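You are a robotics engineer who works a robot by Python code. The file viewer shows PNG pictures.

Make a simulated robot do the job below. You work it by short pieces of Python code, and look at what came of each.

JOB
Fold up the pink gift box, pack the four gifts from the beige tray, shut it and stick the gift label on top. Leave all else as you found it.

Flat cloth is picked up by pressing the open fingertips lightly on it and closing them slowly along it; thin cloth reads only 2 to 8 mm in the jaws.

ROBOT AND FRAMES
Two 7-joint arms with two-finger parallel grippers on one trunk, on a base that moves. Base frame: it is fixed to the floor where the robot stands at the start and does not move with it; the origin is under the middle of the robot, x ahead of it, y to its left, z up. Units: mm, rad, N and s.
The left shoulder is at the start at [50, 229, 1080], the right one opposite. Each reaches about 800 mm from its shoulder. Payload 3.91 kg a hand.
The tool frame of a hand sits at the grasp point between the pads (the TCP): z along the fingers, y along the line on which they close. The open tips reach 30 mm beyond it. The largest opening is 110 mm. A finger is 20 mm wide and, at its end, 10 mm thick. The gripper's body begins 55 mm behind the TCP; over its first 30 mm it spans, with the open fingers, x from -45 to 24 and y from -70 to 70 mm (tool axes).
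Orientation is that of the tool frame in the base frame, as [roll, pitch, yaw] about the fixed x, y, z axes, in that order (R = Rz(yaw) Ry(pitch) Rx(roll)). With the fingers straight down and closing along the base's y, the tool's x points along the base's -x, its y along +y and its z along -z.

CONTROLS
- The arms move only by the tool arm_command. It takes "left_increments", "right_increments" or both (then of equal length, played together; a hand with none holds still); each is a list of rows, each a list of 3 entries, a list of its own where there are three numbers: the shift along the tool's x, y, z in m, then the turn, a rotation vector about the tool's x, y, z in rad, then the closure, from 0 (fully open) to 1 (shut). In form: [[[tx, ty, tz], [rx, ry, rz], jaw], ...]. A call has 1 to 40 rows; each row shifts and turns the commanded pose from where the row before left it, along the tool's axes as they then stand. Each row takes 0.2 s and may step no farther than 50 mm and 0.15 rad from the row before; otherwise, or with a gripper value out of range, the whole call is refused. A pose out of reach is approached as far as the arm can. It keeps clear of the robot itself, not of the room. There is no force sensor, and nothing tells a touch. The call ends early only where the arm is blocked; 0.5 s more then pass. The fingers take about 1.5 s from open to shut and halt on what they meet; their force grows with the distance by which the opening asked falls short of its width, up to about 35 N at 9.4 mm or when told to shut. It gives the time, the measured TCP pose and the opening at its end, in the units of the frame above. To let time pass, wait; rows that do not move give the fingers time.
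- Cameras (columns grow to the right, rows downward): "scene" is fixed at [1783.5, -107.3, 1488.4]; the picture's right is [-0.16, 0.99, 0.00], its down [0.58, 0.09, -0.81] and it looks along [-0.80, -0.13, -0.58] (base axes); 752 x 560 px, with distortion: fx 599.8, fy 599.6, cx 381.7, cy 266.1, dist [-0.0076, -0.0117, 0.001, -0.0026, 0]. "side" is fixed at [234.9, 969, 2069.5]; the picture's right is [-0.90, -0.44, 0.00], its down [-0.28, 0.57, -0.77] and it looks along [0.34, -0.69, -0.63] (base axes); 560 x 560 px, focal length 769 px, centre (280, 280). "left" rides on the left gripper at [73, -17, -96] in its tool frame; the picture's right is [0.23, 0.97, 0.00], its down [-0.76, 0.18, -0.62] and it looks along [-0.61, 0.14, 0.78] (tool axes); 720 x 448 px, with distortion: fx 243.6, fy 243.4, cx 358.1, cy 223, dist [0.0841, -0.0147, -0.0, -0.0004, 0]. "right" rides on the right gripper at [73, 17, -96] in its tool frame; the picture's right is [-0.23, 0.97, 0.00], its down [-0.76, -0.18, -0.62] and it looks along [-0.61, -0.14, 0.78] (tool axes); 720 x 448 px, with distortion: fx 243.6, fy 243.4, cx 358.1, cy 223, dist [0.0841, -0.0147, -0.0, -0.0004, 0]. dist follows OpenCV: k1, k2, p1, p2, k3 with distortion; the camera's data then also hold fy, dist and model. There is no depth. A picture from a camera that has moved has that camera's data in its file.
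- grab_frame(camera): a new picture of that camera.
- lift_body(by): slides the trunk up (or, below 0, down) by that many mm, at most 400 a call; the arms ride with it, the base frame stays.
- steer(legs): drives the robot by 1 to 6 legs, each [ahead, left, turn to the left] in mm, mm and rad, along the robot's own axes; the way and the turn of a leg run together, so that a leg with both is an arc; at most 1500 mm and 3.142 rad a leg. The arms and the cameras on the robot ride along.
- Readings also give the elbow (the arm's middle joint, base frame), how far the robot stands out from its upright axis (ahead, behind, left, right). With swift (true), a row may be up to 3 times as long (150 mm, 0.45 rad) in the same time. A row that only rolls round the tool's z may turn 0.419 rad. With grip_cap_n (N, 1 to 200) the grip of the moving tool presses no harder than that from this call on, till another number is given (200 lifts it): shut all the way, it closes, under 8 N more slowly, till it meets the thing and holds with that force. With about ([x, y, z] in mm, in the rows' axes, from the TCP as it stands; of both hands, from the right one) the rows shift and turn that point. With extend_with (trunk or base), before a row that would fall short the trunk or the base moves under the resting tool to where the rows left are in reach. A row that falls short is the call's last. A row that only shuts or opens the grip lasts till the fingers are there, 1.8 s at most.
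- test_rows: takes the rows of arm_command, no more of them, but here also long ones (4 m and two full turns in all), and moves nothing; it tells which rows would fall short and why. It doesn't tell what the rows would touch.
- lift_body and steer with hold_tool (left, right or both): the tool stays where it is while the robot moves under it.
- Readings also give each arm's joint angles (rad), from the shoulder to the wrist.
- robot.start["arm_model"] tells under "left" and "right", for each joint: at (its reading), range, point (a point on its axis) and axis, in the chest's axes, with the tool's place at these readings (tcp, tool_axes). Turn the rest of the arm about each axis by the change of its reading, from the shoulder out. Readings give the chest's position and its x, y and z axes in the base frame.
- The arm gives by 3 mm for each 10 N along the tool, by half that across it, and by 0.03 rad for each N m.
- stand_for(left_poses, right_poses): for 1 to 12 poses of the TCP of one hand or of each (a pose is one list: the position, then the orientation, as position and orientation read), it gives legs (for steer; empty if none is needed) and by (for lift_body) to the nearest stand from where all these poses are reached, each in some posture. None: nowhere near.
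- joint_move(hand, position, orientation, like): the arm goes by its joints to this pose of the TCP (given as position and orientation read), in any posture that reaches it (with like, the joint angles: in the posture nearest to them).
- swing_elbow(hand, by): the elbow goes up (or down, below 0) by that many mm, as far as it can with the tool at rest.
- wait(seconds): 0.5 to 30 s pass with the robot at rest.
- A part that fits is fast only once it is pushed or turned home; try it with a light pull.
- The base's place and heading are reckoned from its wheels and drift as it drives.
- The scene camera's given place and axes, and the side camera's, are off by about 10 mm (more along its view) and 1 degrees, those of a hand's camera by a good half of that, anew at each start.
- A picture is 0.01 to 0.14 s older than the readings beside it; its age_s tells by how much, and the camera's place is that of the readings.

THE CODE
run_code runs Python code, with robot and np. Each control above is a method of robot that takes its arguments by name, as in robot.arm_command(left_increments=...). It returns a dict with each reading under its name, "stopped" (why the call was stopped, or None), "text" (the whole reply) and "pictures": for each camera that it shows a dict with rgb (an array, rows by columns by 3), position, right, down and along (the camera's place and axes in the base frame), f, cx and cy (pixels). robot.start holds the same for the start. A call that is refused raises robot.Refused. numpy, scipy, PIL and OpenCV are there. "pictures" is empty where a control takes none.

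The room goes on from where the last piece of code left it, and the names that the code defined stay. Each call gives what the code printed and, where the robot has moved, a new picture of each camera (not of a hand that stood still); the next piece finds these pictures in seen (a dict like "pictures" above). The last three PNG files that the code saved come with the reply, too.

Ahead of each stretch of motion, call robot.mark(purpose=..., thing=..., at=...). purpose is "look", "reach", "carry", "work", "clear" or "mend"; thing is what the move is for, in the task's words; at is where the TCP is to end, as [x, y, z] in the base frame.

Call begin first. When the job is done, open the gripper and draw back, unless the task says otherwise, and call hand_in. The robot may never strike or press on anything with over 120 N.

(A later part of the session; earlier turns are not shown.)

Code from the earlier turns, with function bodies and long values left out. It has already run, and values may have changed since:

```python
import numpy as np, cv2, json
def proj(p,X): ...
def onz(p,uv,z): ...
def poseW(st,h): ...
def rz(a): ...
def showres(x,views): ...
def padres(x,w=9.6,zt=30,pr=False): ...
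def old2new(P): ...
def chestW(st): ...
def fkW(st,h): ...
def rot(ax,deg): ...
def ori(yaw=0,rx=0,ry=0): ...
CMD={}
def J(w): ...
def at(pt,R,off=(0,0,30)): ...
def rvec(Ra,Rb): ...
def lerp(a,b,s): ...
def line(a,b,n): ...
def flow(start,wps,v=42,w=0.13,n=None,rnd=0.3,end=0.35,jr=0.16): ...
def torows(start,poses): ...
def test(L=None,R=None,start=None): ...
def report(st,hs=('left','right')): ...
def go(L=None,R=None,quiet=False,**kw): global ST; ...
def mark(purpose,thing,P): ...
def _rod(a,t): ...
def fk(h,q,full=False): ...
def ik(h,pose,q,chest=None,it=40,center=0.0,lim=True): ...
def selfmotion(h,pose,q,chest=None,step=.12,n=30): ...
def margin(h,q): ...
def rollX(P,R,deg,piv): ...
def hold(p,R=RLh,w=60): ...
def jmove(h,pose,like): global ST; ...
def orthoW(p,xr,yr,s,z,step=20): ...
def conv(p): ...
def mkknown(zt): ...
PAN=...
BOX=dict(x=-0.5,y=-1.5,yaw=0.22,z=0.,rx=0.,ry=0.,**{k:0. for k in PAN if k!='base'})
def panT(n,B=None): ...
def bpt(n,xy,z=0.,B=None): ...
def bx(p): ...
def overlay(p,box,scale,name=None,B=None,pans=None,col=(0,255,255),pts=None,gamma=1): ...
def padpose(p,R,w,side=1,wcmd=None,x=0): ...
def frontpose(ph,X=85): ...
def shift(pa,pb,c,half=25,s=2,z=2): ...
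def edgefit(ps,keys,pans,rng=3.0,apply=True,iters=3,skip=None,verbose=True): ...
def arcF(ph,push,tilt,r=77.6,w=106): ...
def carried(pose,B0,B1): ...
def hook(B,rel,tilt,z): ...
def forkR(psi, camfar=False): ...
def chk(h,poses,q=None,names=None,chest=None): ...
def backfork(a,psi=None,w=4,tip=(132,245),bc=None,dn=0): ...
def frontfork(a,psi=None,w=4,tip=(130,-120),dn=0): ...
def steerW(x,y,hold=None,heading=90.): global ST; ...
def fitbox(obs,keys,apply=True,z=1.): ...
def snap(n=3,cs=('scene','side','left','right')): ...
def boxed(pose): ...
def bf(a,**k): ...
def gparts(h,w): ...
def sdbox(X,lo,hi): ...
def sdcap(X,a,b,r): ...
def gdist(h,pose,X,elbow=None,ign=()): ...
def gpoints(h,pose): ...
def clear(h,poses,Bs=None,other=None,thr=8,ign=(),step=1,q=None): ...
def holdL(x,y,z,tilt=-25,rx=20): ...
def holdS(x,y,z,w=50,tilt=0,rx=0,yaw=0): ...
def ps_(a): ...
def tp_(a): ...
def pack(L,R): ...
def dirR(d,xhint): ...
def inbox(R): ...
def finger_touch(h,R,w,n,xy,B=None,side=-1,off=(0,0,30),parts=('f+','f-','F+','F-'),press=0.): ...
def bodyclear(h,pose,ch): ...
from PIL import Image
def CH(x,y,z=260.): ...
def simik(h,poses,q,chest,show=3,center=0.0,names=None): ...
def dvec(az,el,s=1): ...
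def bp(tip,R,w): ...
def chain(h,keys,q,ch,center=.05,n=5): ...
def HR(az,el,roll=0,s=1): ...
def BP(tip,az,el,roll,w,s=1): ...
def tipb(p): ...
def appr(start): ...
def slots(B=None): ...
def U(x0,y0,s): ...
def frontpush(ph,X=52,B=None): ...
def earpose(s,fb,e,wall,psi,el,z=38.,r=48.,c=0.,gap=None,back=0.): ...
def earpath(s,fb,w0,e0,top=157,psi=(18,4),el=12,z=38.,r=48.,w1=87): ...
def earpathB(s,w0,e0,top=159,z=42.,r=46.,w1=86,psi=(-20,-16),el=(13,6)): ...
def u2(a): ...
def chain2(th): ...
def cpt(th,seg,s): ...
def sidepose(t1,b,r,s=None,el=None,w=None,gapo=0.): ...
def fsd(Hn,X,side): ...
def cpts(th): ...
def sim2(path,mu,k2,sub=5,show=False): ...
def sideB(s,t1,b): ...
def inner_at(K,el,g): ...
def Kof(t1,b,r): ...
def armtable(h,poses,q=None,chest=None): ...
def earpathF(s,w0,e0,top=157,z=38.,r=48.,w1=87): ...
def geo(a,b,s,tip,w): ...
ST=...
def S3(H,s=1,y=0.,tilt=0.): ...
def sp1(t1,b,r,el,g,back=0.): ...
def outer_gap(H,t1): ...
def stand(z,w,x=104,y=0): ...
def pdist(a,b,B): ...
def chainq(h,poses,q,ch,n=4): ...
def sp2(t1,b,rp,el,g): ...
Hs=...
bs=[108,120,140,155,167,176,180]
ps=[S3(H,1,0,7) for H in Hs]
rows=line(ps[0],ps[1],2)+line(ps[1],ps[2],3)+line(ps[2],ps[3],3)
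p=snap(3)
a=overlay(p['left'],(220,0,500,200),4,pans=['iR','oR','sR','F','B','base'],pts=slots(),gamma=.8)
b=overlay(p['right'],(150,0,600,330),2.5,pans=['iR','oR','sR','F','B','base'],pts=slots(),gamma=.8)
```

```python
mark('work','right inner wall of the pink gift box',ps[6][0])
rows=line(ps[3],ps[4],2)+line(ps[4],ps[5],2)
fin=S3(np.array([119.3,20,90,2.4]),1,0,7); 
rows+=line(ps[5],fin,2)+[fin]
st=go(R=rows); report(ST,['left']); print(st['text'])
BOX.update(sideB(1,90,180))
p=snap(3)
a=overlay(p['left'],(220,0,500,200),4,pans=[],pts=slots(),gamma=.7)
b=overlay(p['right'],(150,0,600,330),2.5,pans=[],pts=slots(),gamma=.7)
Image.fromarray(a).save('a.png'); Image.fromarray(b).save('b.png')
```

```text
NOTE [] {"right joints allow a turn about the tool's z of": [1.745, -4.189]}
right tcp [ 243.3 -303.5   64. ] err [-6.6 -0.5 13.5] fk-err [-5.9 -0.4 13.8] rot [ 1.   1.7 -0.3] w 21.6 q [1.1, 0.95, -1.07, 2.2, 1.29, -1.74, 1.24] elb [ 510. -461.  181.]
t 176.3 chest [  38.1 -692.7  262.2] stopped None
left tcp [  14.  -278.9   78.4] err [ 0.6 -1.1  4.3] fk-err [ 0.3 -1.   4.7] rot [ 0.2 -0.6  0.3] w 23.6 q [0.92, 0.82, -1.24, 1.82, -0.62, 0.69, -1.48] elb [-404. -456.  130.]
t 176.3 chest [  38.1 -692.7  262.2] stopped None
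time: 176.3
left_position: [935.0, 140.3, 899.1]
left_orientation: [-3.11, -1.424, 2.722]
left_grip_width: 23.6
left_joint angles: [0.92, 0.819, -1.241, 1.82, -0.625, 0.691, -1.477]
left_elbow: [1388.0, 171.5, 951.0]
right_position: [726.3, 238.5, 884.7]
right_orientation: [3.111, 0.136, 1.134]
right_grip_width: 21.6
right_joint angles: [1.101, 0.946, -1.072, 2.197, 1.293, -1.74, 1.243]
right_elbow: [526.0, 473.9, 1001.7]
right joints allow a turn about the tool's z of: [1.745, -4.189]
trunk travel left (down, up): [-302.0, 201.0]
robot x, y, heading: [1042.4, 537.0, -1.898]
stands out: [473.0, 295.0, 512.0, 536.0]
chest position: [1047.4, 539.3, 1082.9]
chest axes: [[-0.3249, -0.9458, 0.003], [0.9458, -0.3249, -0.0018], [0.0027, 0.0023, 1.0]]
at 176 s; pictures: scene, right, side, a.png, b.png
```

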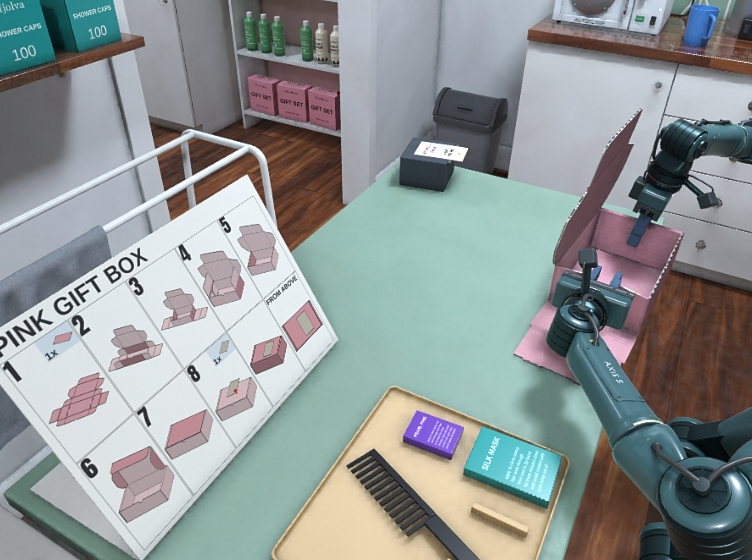

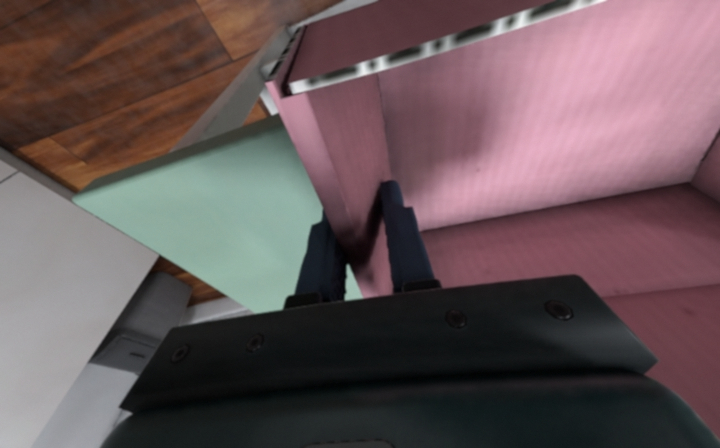

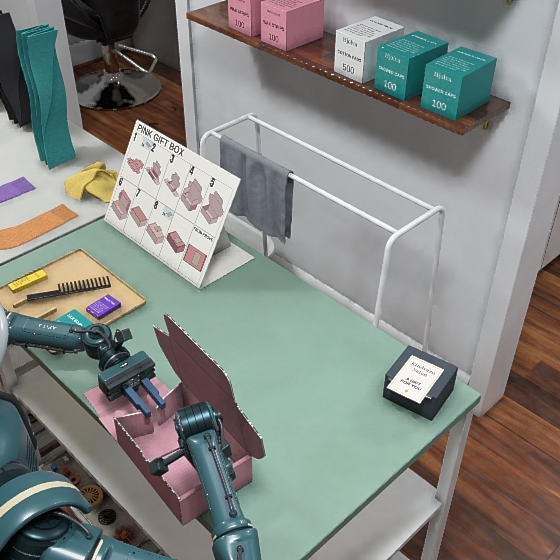

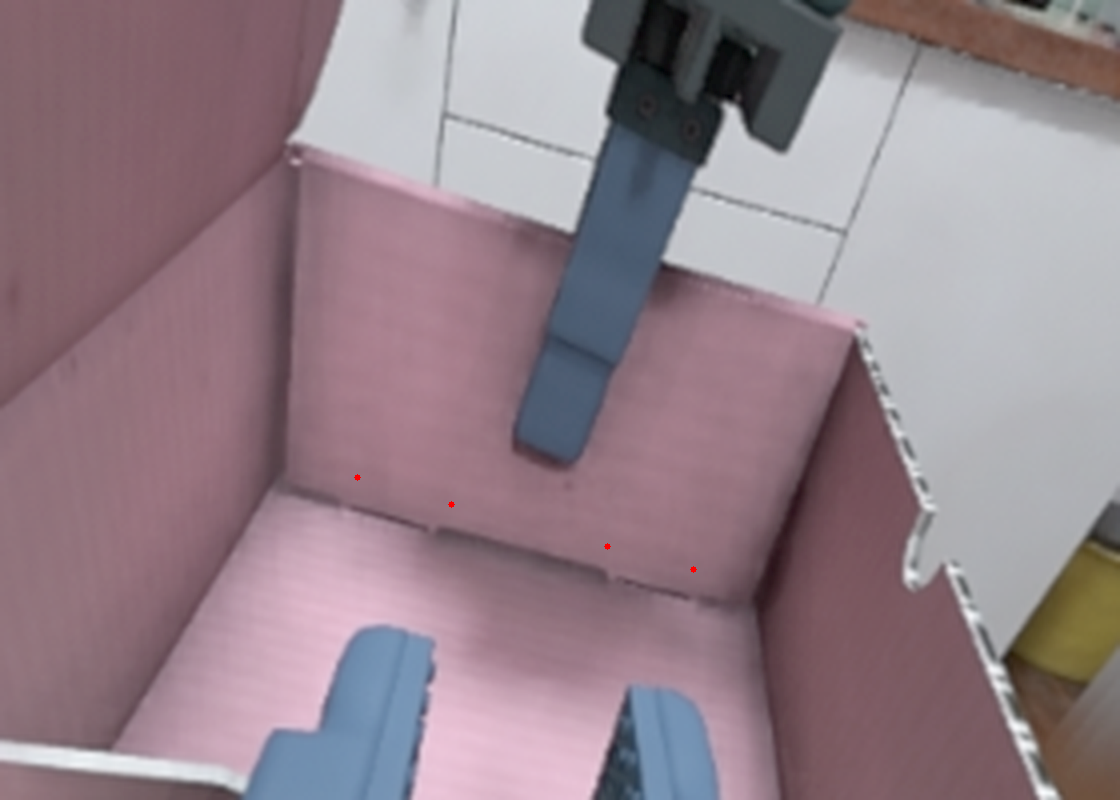

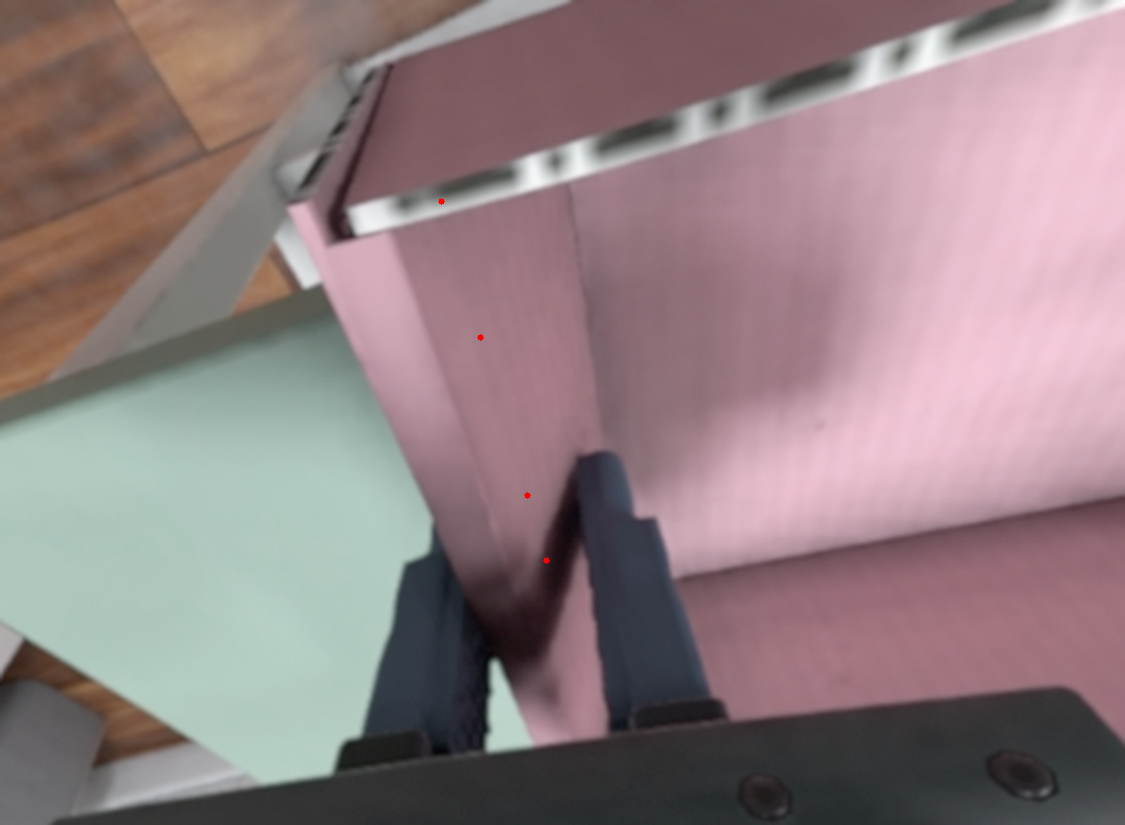

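```python
print('tip now',tipb([*poseW(ST,'right'),0]))
a=S3(np.array([114.5,36.5,88,2.4]),1,0,7)
mark('work','right inner wall of the pink gift box',a[0])
st=go(R=line(CMD['right'],a,3)+[a]); report(ST,['left']); print('tip now',tipb([*poseW(ST,'right'),0]))
p=snap(3)
a=overlay(p['left'],(220,0,500,200),4,pans=[],pts=slots(),gamma=.7)
b=overlay(p['right'],(150,0,600,330),2.5,pans=[],pts=slots(),gamma=.7)
Image.fromarray(a).save('a.png'); Image.fromarray(b).save('b.png')
```

```text
tip now [111.9  -0.7  33.6]
NOTE [] {"right joints allow a turn about the tool's z of": [1.745, -4.189]}
right tcp [ 247.  -301.6   68. ] err [0.8 1.1 1. ] fk-err [ 0.1  1.1 -0.4] rot [ 0.1  0.3 -0.2] w 13.8 q [1.1, 0.95, -1.06, 2.19, 1.32, -1.74, 1.23] elb [ 510. -464.  185.]
t 178.1 chest [  39.5 -689.9  261.5] stopped None
left tcp [  14.9 -278.3   78.2] err [ 1.6 -0.6  4.1] fk-err [ 1.8 -0.5  4.7] rot [-0.1 -0.6 -0. ] w 24.2 q [0.92, 0.82, -1.24, 1.82, -0.62, 0.7, -1.47] elb [-404. -456.  130.]
t 178.1 chest [  39.5 -689.9  261.5] stopped None
tip now [115.1   1.2  37.5]
at 178 s; pictures: scene, right, side, a.png, b.png
```

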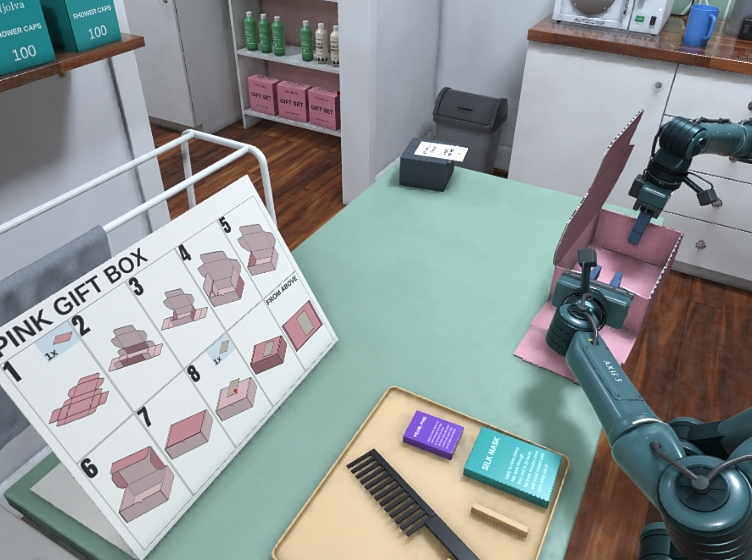

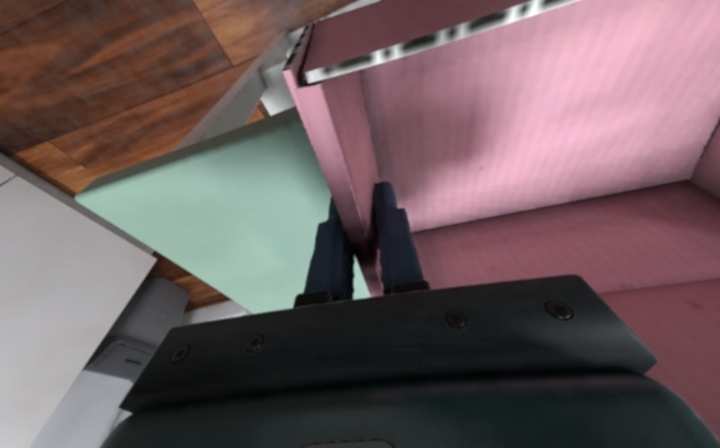

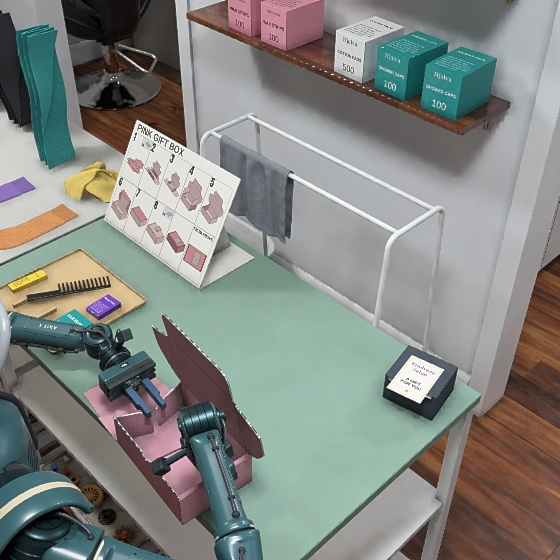

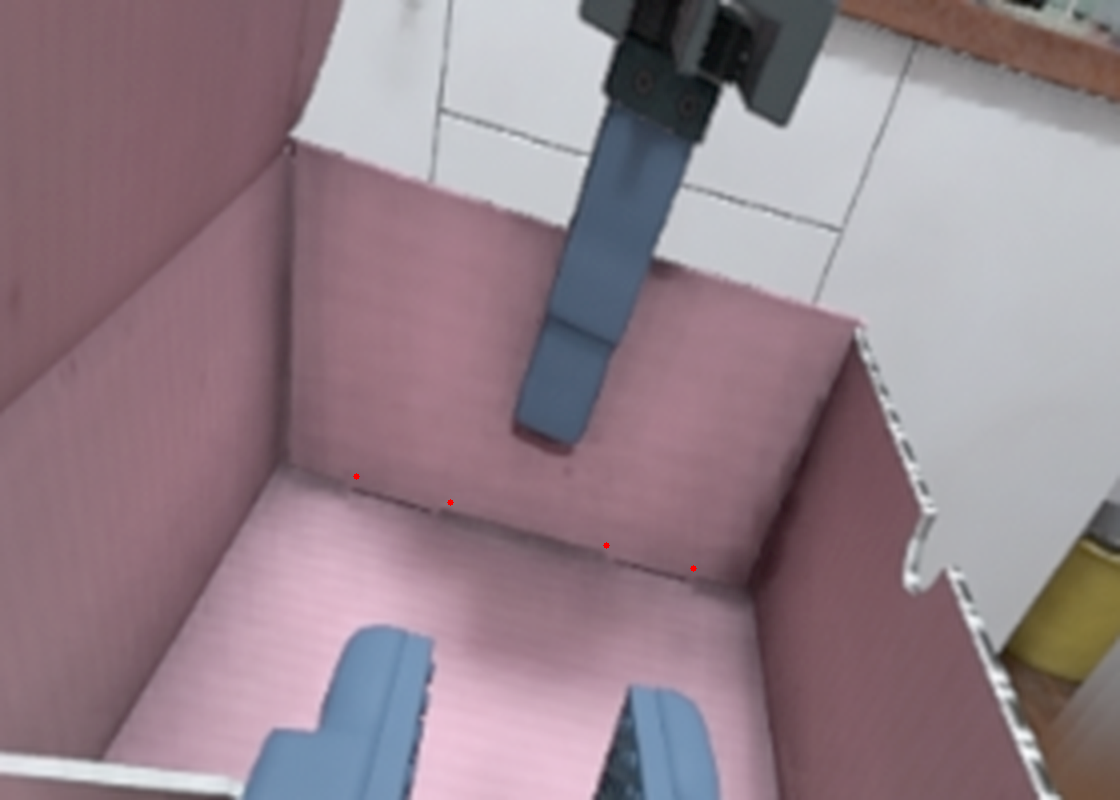

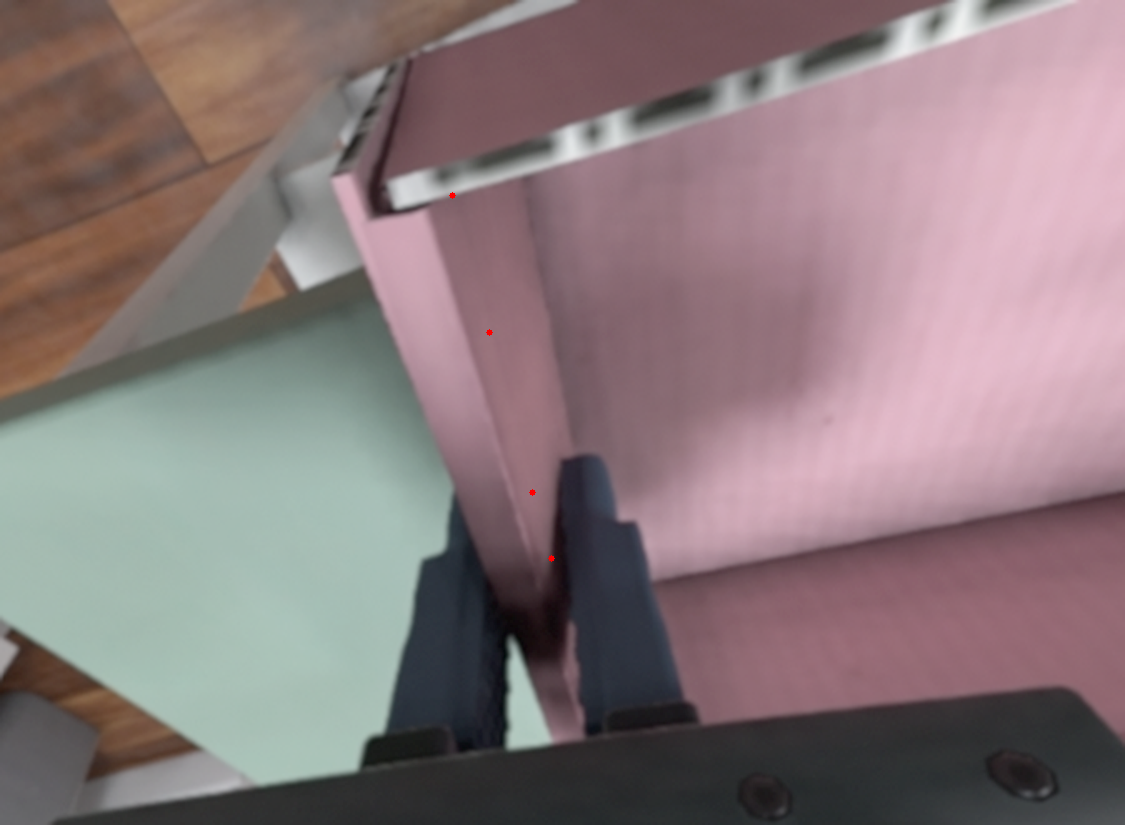

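```python
g=robot.grab_frame(camera='left'); print(g.keys()); print(g['text'][:600])
p=snap(6)
ims=[]
for (c2,c3) in [(62,108)]:
    B=dict(BOX,oR=90,sR=c2,iR=c3)
    a=overlay(p['left'],(270,20,450,170),6,B=B,pans=['iR','oR','sR','base'],pts=slots(),gamma=.7)
    b=overlay(p['right'],(230,0,480,320),3.5,B=B,pans=['iR','oR','sR','base','F'],pts=slots(),gamma=.7)
Image.fromarray(a).save('a.png'); Image.fromarray(b).save('b.png')
overlay(p['scene'],(540,180,720,340),6,'c.png',B=B,pans=['iR','oR','sR','base','F'],gamma=.7);
```

```text
dict_keys(['stopped', 'text', 'taken', 'pictures'])
taken
at 178 s; pictures: a.png, b.png, c.png
```

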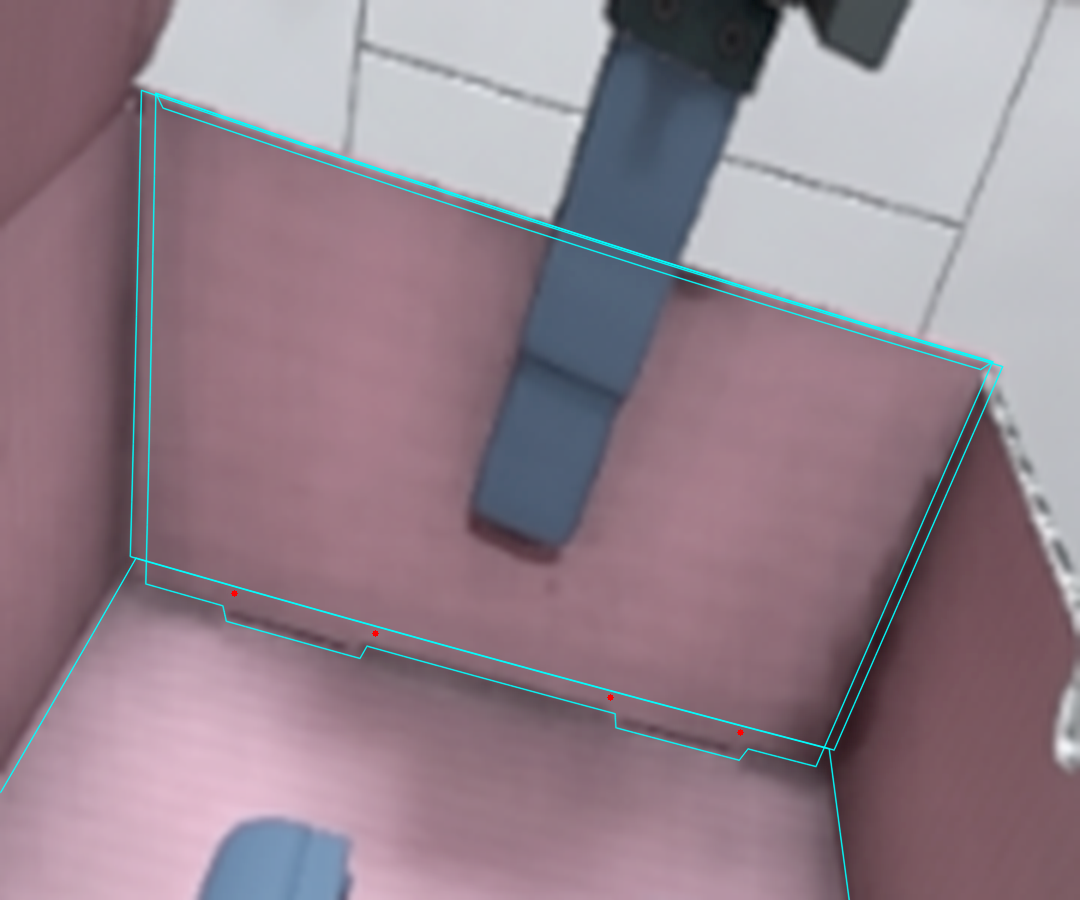

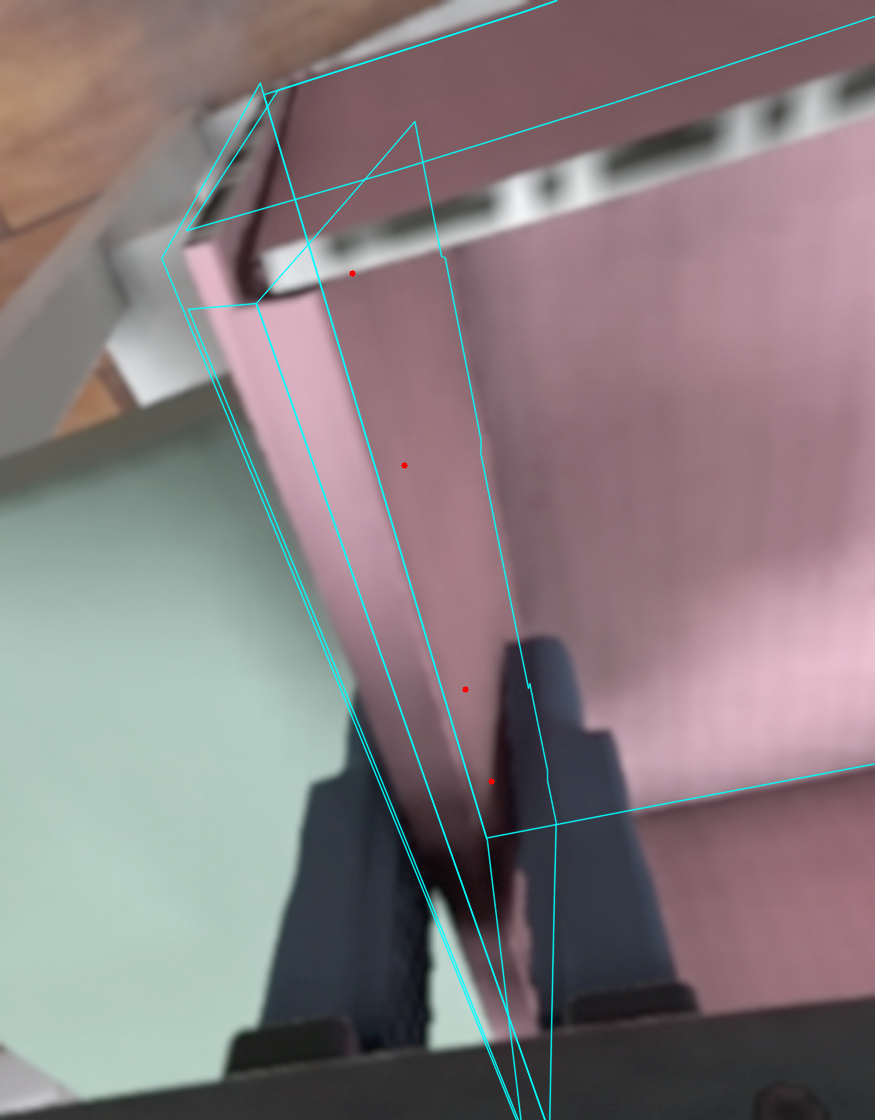

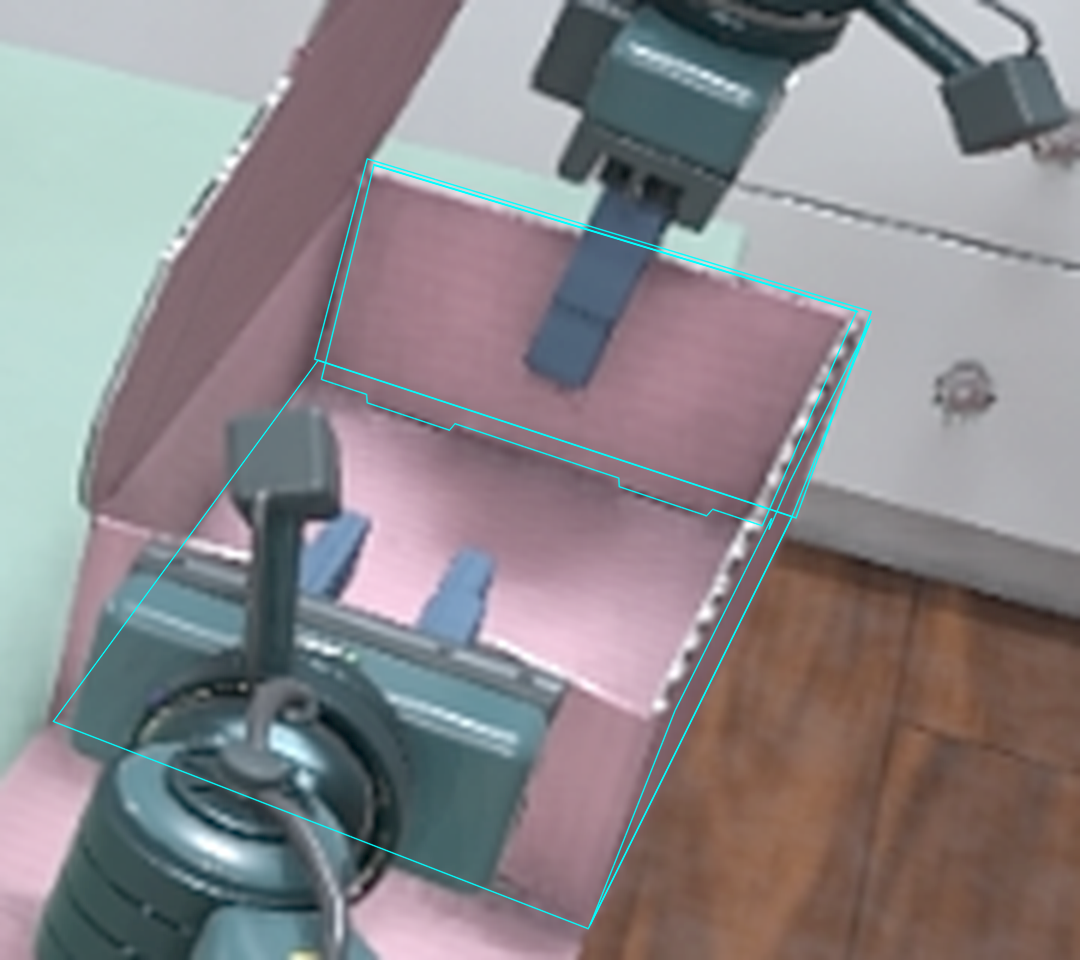

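```python
Hs=[[112.3,37,89,22],[109,32,90,29],[108.7,19,90,29.5],[109,9.5,90,29],[111,9,90,24],[114,9.5,90,14],[116.5,10,90,2.4],[118,10,90,2.4]]
rows=[S3(np.array(H,float),1,0,5) for H in Hs]
clear('right',rows,[sideB(1,90,170)]*len(rows),other=[CMD['left']],thr=6)
mark('work','right inner wall of the pink gift box',rows[-1][0])
st=go(R=rows+[rows[-1]]); report(ST,['left']); print('tip now',tipb([*poseW(ST,'right'),0]))
p=snap(3)
a=overlay(p['left'],(270,20,450,170),6,pans=[],pts=slots(),gamma=.7)
b=overlay(p['right'],(150,0,600,330),2.5,pans=[],pts=slots(),gamma=.7)
Image.fromarray(a).save('a.png'); Image.fromarray(b).save('b.png')
```

```text
right clearance: 0: oR/f-:0 sR/F-:1 iR/f+:6 eFR/f-:0 eBR/f-:2; 1: oR/F-:0 sR/F-:0 eFR/f-:1 eBR/f-:2; 2: oR/F-:0 sR/F-:0 eFR/f-:1 eBR/f-:2; 3: oR/F-:0 sR/F-:0 eFR/f-:1 eBR/F-:2; 4: oR/F-:-0 sR/F-:-0 iR/f+:3 eFR/f-:0 eBR/F-:1; 5: oR/F-:-2 sR/F-:-2 iR/f+:-4 eFR/f-:-2 eBR/F-:-1; 6: oR/F-:-5 sR/F-:-5 iR/F+:-7 eFR/F-:-5 eBR/F-:-4; 7: oR/F-:-4 sR/F-:-4 iR/F+:-8 eFR/F-:-4 eBR/F-:-3 | q [1.07, 0.93, -1.11, 2.16, 1.27, -1.74, 1.22] [ 507. -460.  174.]
NOTE [] {"right joints allow a turn about the tool's z of": [1.92, -4.189]}
right tcp [ 245.1 -301.8   40.7] err [-3.6  0.1  0.1] fk-err [-4.1  0.3  0.6] rot [ 0.1 -0.  -0.1] w 9.0 q [1.09, 0.93, -1.13, 2.15, 1.27, -1.73, 1.23] elb [ 505. -458.  176.]
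t 180.2 chest [  38.5 -690.9  262.4] stopped None
left tcp [  13.8 -278.3   77.8] err [ 0.4 -0.6  3.7] fk-err [ 0.4 -1.2  3.2] rot [-0.1 -0.5  0.1] w 24.3 q [0.94, 0.82, -1.26, 1.82, -0.6, 0.69, -1.49] elb [-404. -456.  135.]
t 180.2 chest [  38.5 -690.9  262.4] stopped None
tip now [114.5  -0.2  10.1]
at 180 s; pictures: scene, right, side, a.png, b.png
```

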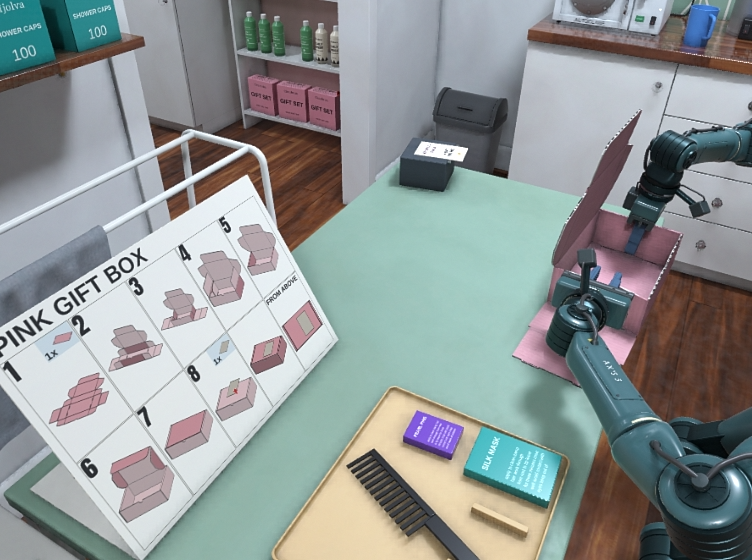

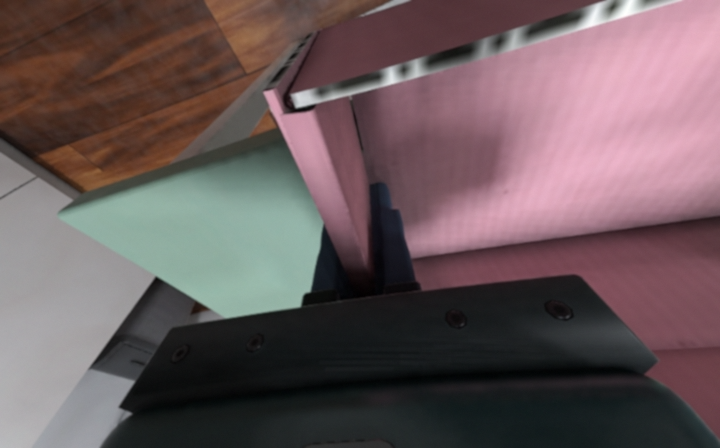

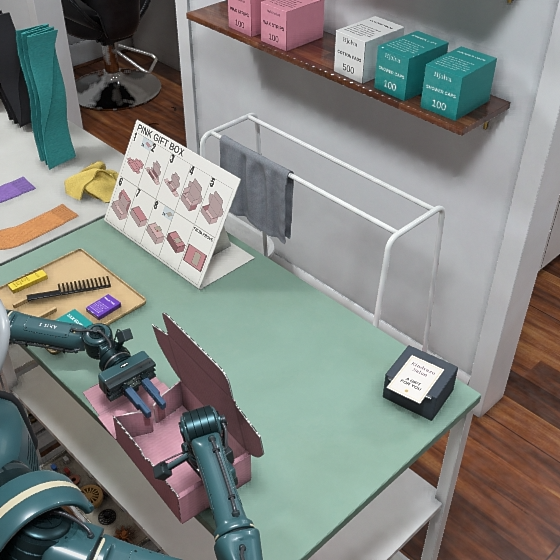

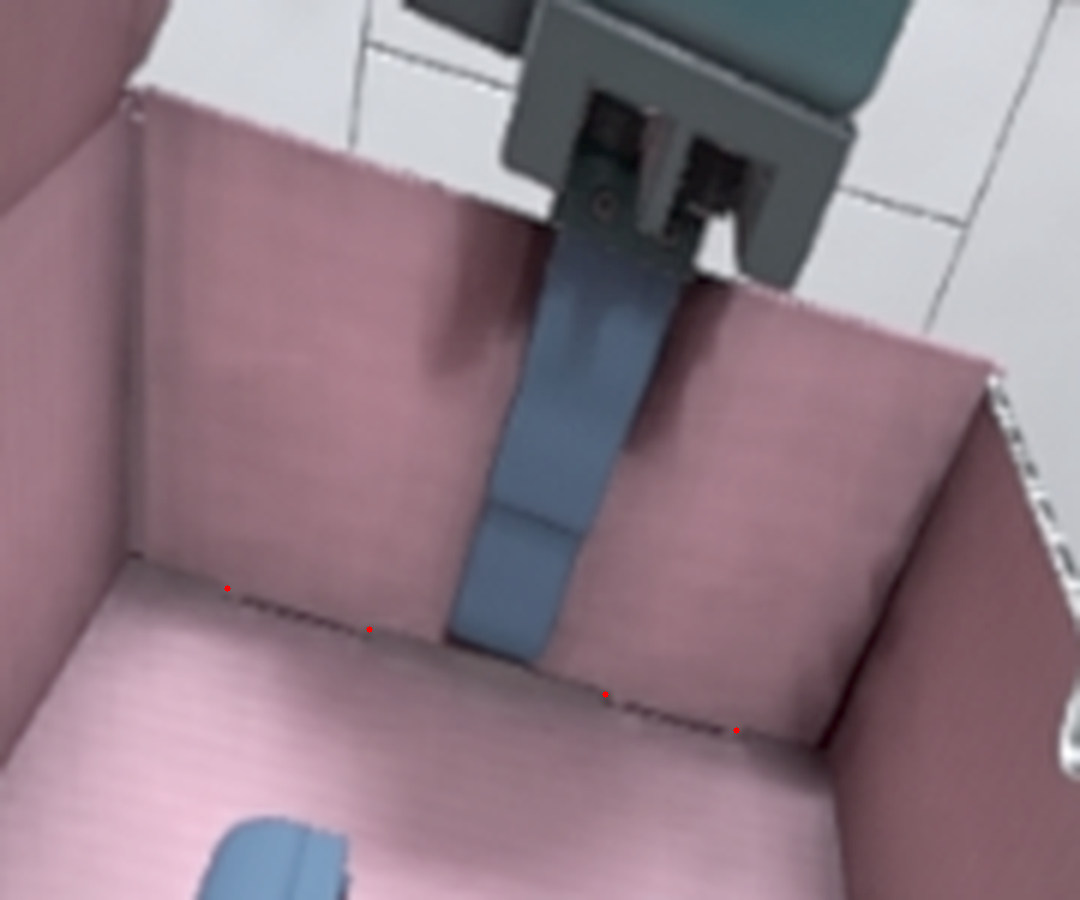

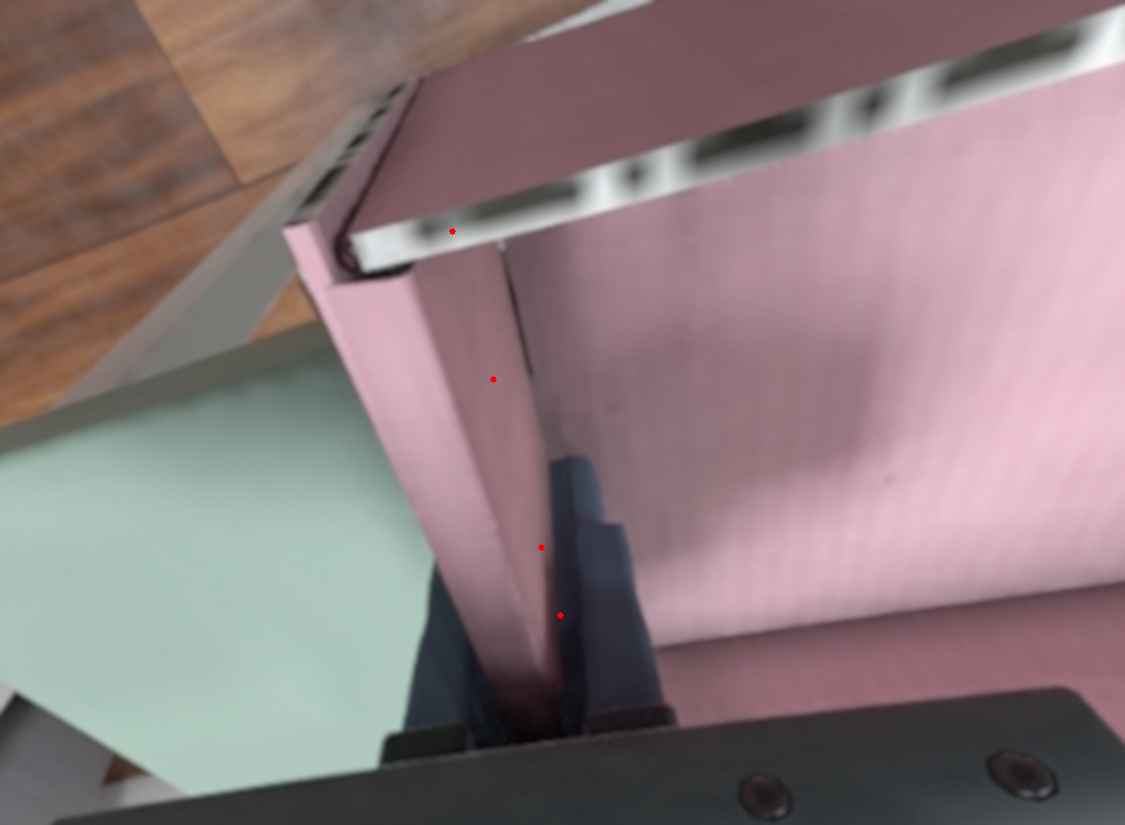

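```python
print(ST['text'])
p=snap(10)
overlay(p['right'],(335,85,395,205),9,'a.png',pans=[],gamma=.8)
overlay(p['left'],(285,100,415,155),10,'b.png',pans=[],gamma=.8)
overlay(p['right'],(250,20,350,140),9,'c.png',pans=[],gamma=.8);
```

```text
time: 180.2
left_position: [935.0, 139.7, 898.5]
left_orientation: [3.129, -1.423, 2.763]
left_grip_width: 24.3
left_joint angles: [0.935, 0.824, -1.264, 1.822, -0.604, 0.686, -1.489]
left_elbow: [1387.8, 171.2, 956.0]
right_position: [724.0, 237.5, 861.4]
right_orientation: [-3.141, 0.089, 1.14]
right_grip_width: 9.0
right_joint angles: [1.093, 0.927, -1.133, 2.154, 1.274, -1.73, 1.23]
right_elbow: [529.3, 469.8, 996.9]
right joints allow a turn about the tool's z of: [1.92, -4.189]
trunk travel left (down, up): [-302.0, 201.0]
robot x, y, heading: [1042.4, 537.0, -1.898]
stands out: [474.0, 295.0, 512.0, 533.0]
chest position: [1046.4, 537.8, 1083.1]
chest axes: [[-0.3249, -0.9457, 0.0009], [0.9457, -0.3249, -0.0007], [0.0009, 0.0006, 1.0]]
at 180 s; pictures: a.png, b.png, c.png
```

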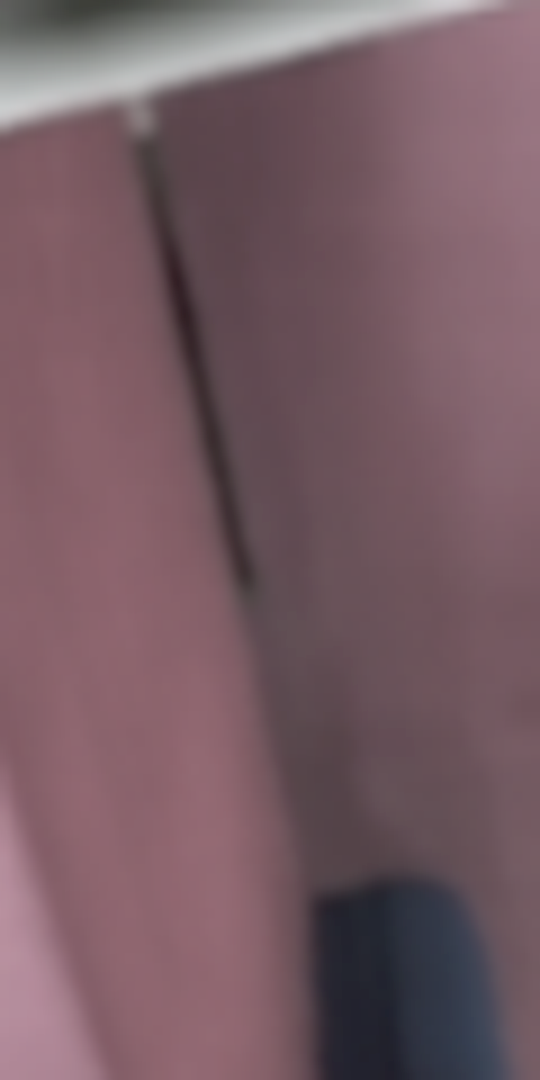

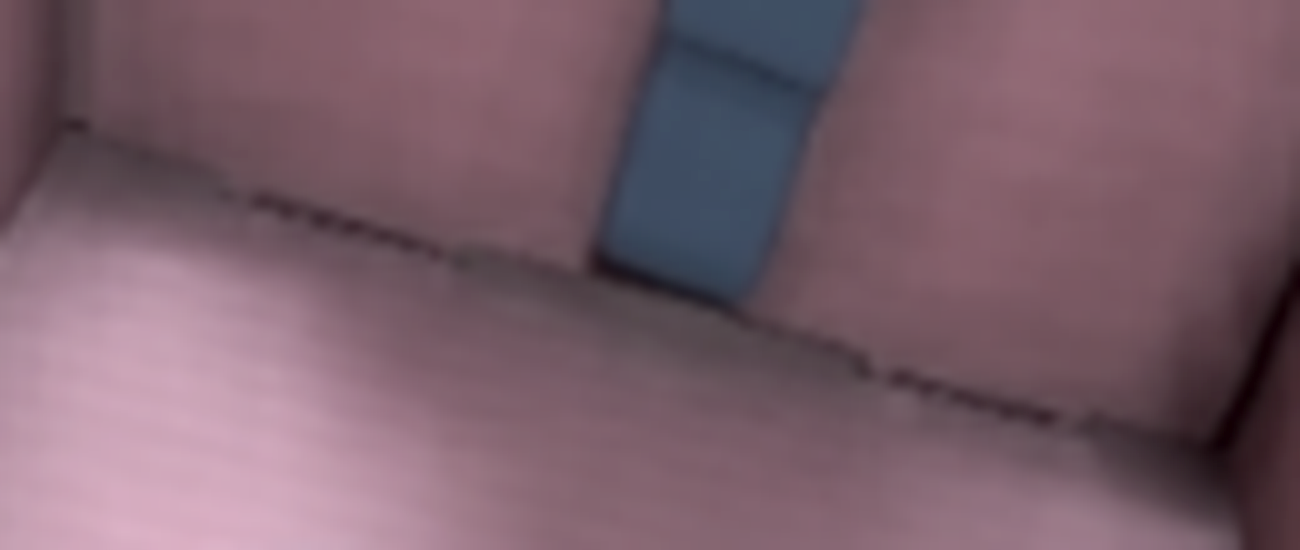

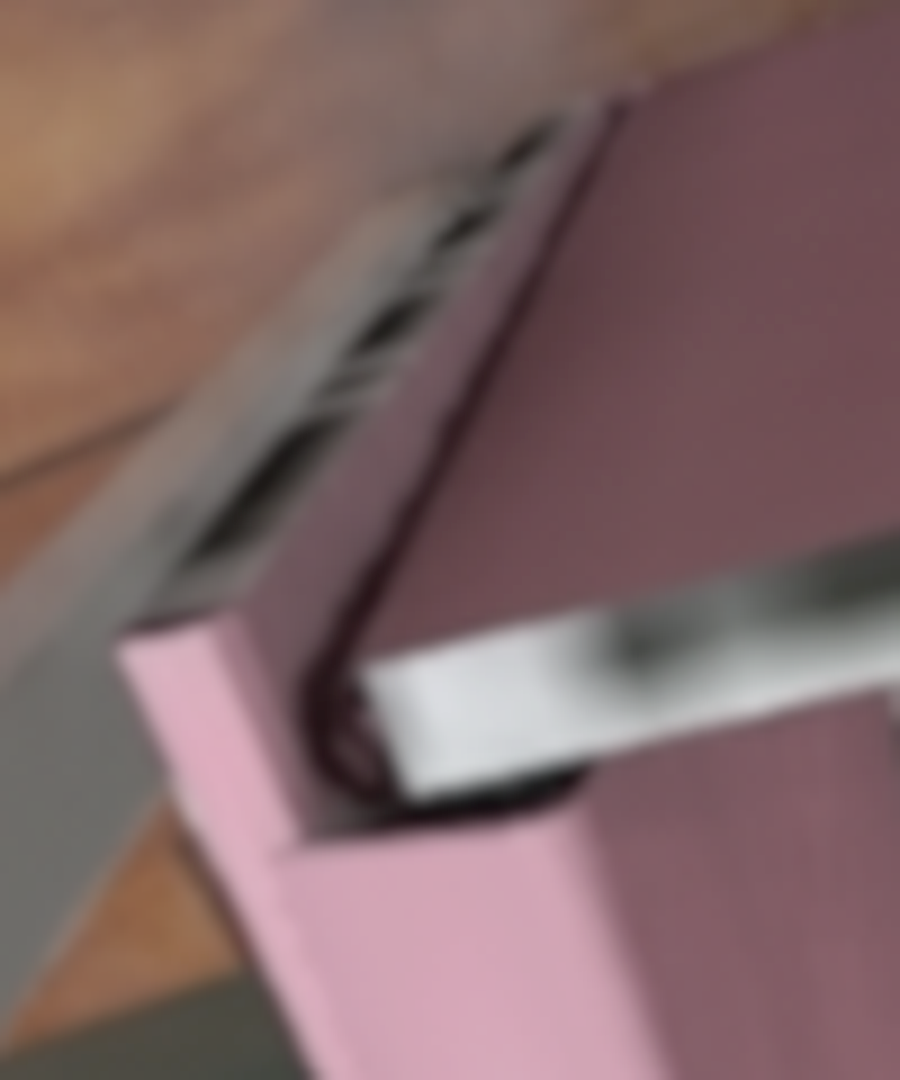

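```python
pr=p['right']; Rb,tb=panT('base')
tob=lambda X: Rb.T@(X-tb)
u=U(250,20,9)
for nm,xy,z in [('outer top corner out',(118,650),80),('outer top corner in',(232,620),80),('strip end outer',(285,855),80),('strip end inner',(590,812),82),('F top out',(365,665),77.5),('F top in',(410,800),77.5)]:
    print(nm,tob(onz(pr,u(*xy),z+.7)))
u=U(335,85,9)
for nm,xy,z in [('tab edge a',(143,125),1.1),('tab edge b',(250,585),1.1),('fingertip',(315,900),10)]:
    print(nm,tob(onz(pr,u(*xy),z+.7)))
print('cam',tob(pr['position']))
P,R=poseW(ST,'right')
def fingerlines(im,p,P,R,w,box,scale,x=10):
    for s in(1,-1):
        X=np.array([P+R@[x,s*w/2,z] for z in np.linspace(-55,30,10)]); uv=(proj(p,X)+.5-box[:2])*scale
        for a,b in zip(uv[:-1],uv[1:]): cv2.line(im,tuple(a.astype(int).tolist()),tuple(b.astype(int).tolist()),(255,255,0),1)
box=np.array((290,150,430,310)); im=overlay(pr,tuple(box),7,pans=[],gamma=.55)
fingerlines(im,pr,P,R,11.4,box,7); Image.fromarray(im).save('a.png')
```

```text
outer top corner out [116.7 -79.7  80. ]
outer top corner in [114.3 -79.7  80. ]
strip end outer [115.3 -75.4  80. ]
strip end inner [108.1 -75.4  82. ]
F top out [112.8 -77.9  77.5]
F top in [113.  -75.2  77.5]
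tab edge a [108.  -52.2   1.1]
tab edge b [107.9 -25.4   1.1]
fingertip [107.7  -7.5  10. ]
cam [ 97.4 -89.7 129.6]
at 180 s; pictures: a.png
```

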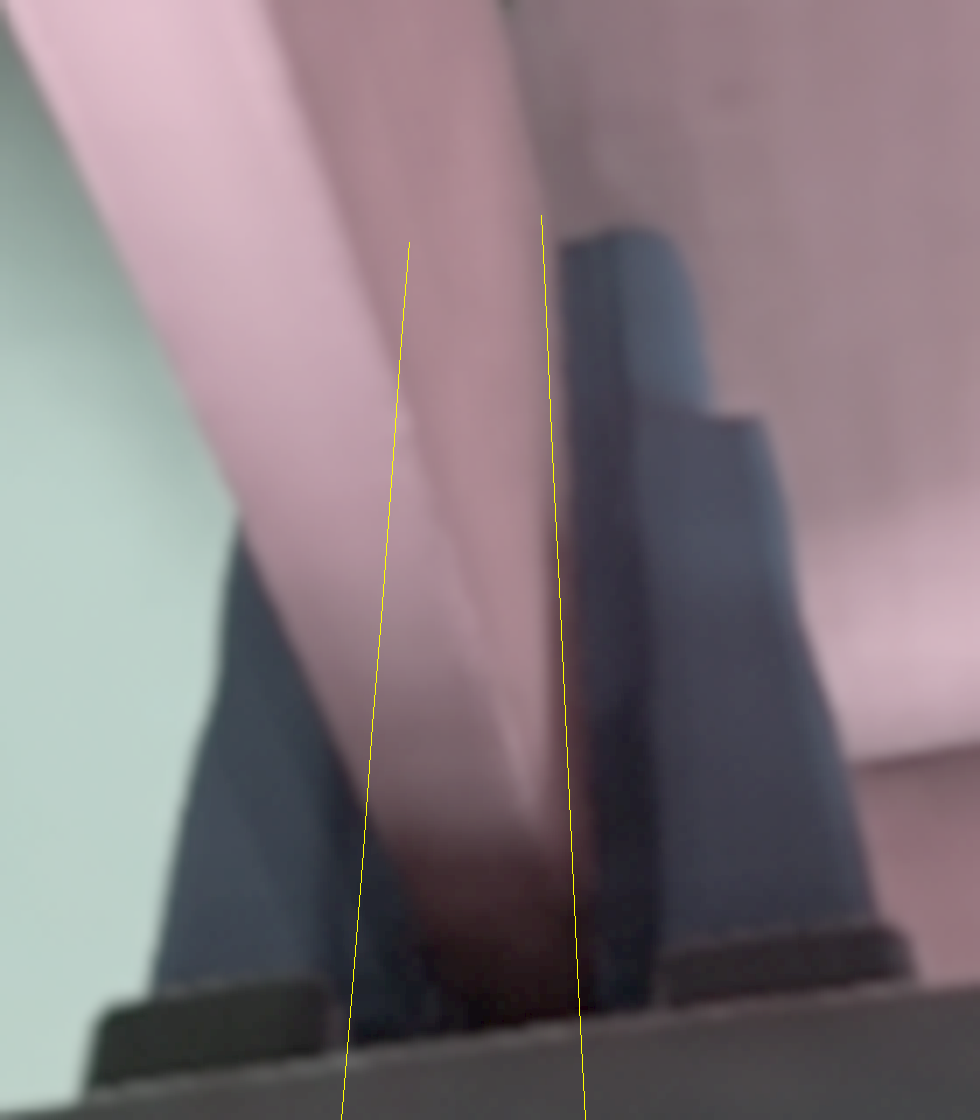

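```python
def tipabout(X,el,z=9.,zp=80): return np.array([X+(zp-z)*np.sin(np.radians(el-90)),z,el,2.4])
a=S3(tipabout(115.5,96,8.5),1,0,5)
mark('work','tabs of the right inner wall',a[0])
st=go(R=line(CMD['right'],a,3)+[a]); report(ST,['left']); print('tip now',tipb([*poseW(ST,'right'),0])); print(st['text'])
p=snap(8)
overlay(p['right'],(250,20,450,310),4,'a.png',pans=[],gamma=.7)
overlay(p['left'],(270,20,450,170),6,'b.png',pans=[],gamma=.7);
```

```text
NOTE [] {"right joints allow a turn about the tool's z of": [1.745, -4.189]}
right tcp [ 245.8 -302.2   40.9] err [-4.7 -0.2  2. ] fk-err [-4.4  0.2  2.9] rot [0.6 4.3 0.5] w 9.3 q [1.1, 0.91, -1.14, 2.15, 1.26, -1.76, 1.24] elb [ 503. -451.  176.]
t 181.1 chest [  38.7 -691.2  262.4] stopped None
left tcp [  14.  -278.3   77.9] err [ 0.7 -0.6  3.8] fk-err [ 0.2 -0.2  3.7] rot [-0.1 -0.5  0.1] w 24.4 q [0.94, 0.82, -1.26, 1.82, -0.6, 0.69, -1.49] elb [-404. -456.  135.]
t 181.1 chest [  38.7 -691.2  262.4] stopped None
tip now [116.   -0.5  10.3]
time: 181.1
left_position: [934.8, 139.8, 898.6]
left_orientation: [3.128, -1.423, 2.764]
left_grip_width: 24.4
left_joint angles: [0.937, 0.824, -1.264, 1.82, -0.604, 0.686, -1.489]
left_elbow: [1387.8, 171.2, 956.0]
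right_position: [723.5, 238.1, 861.6]
right_orientation: [-3.113, 0.09, 1.144]
right_grip_width: 9.3
right_joint angles: [1.103, 0.913, -1.143, 2.15, 1.265, -1.761, 1.237]
right_elbow: [529.6, 463.1, 996.9]
right joints allow a turn about the tool's z of: [1.745, -4.189]
trunk travel left (down, up): [-302.0, 201.0]
robot x, y, heading: [1042.4, 537.0, -1.898]
stands out: [474.0, 295.0, 512.0, 530.0]
chest position: [1046.3, 538.1, 1083.1]
chest axes: [[-0.325, -0.9457, 0.0012], [0.9457, -0.325, -0.0004], [0.0007, 0.001, 1.0]]
at 181 s; pictures: scene, side, a.png, b.png
```

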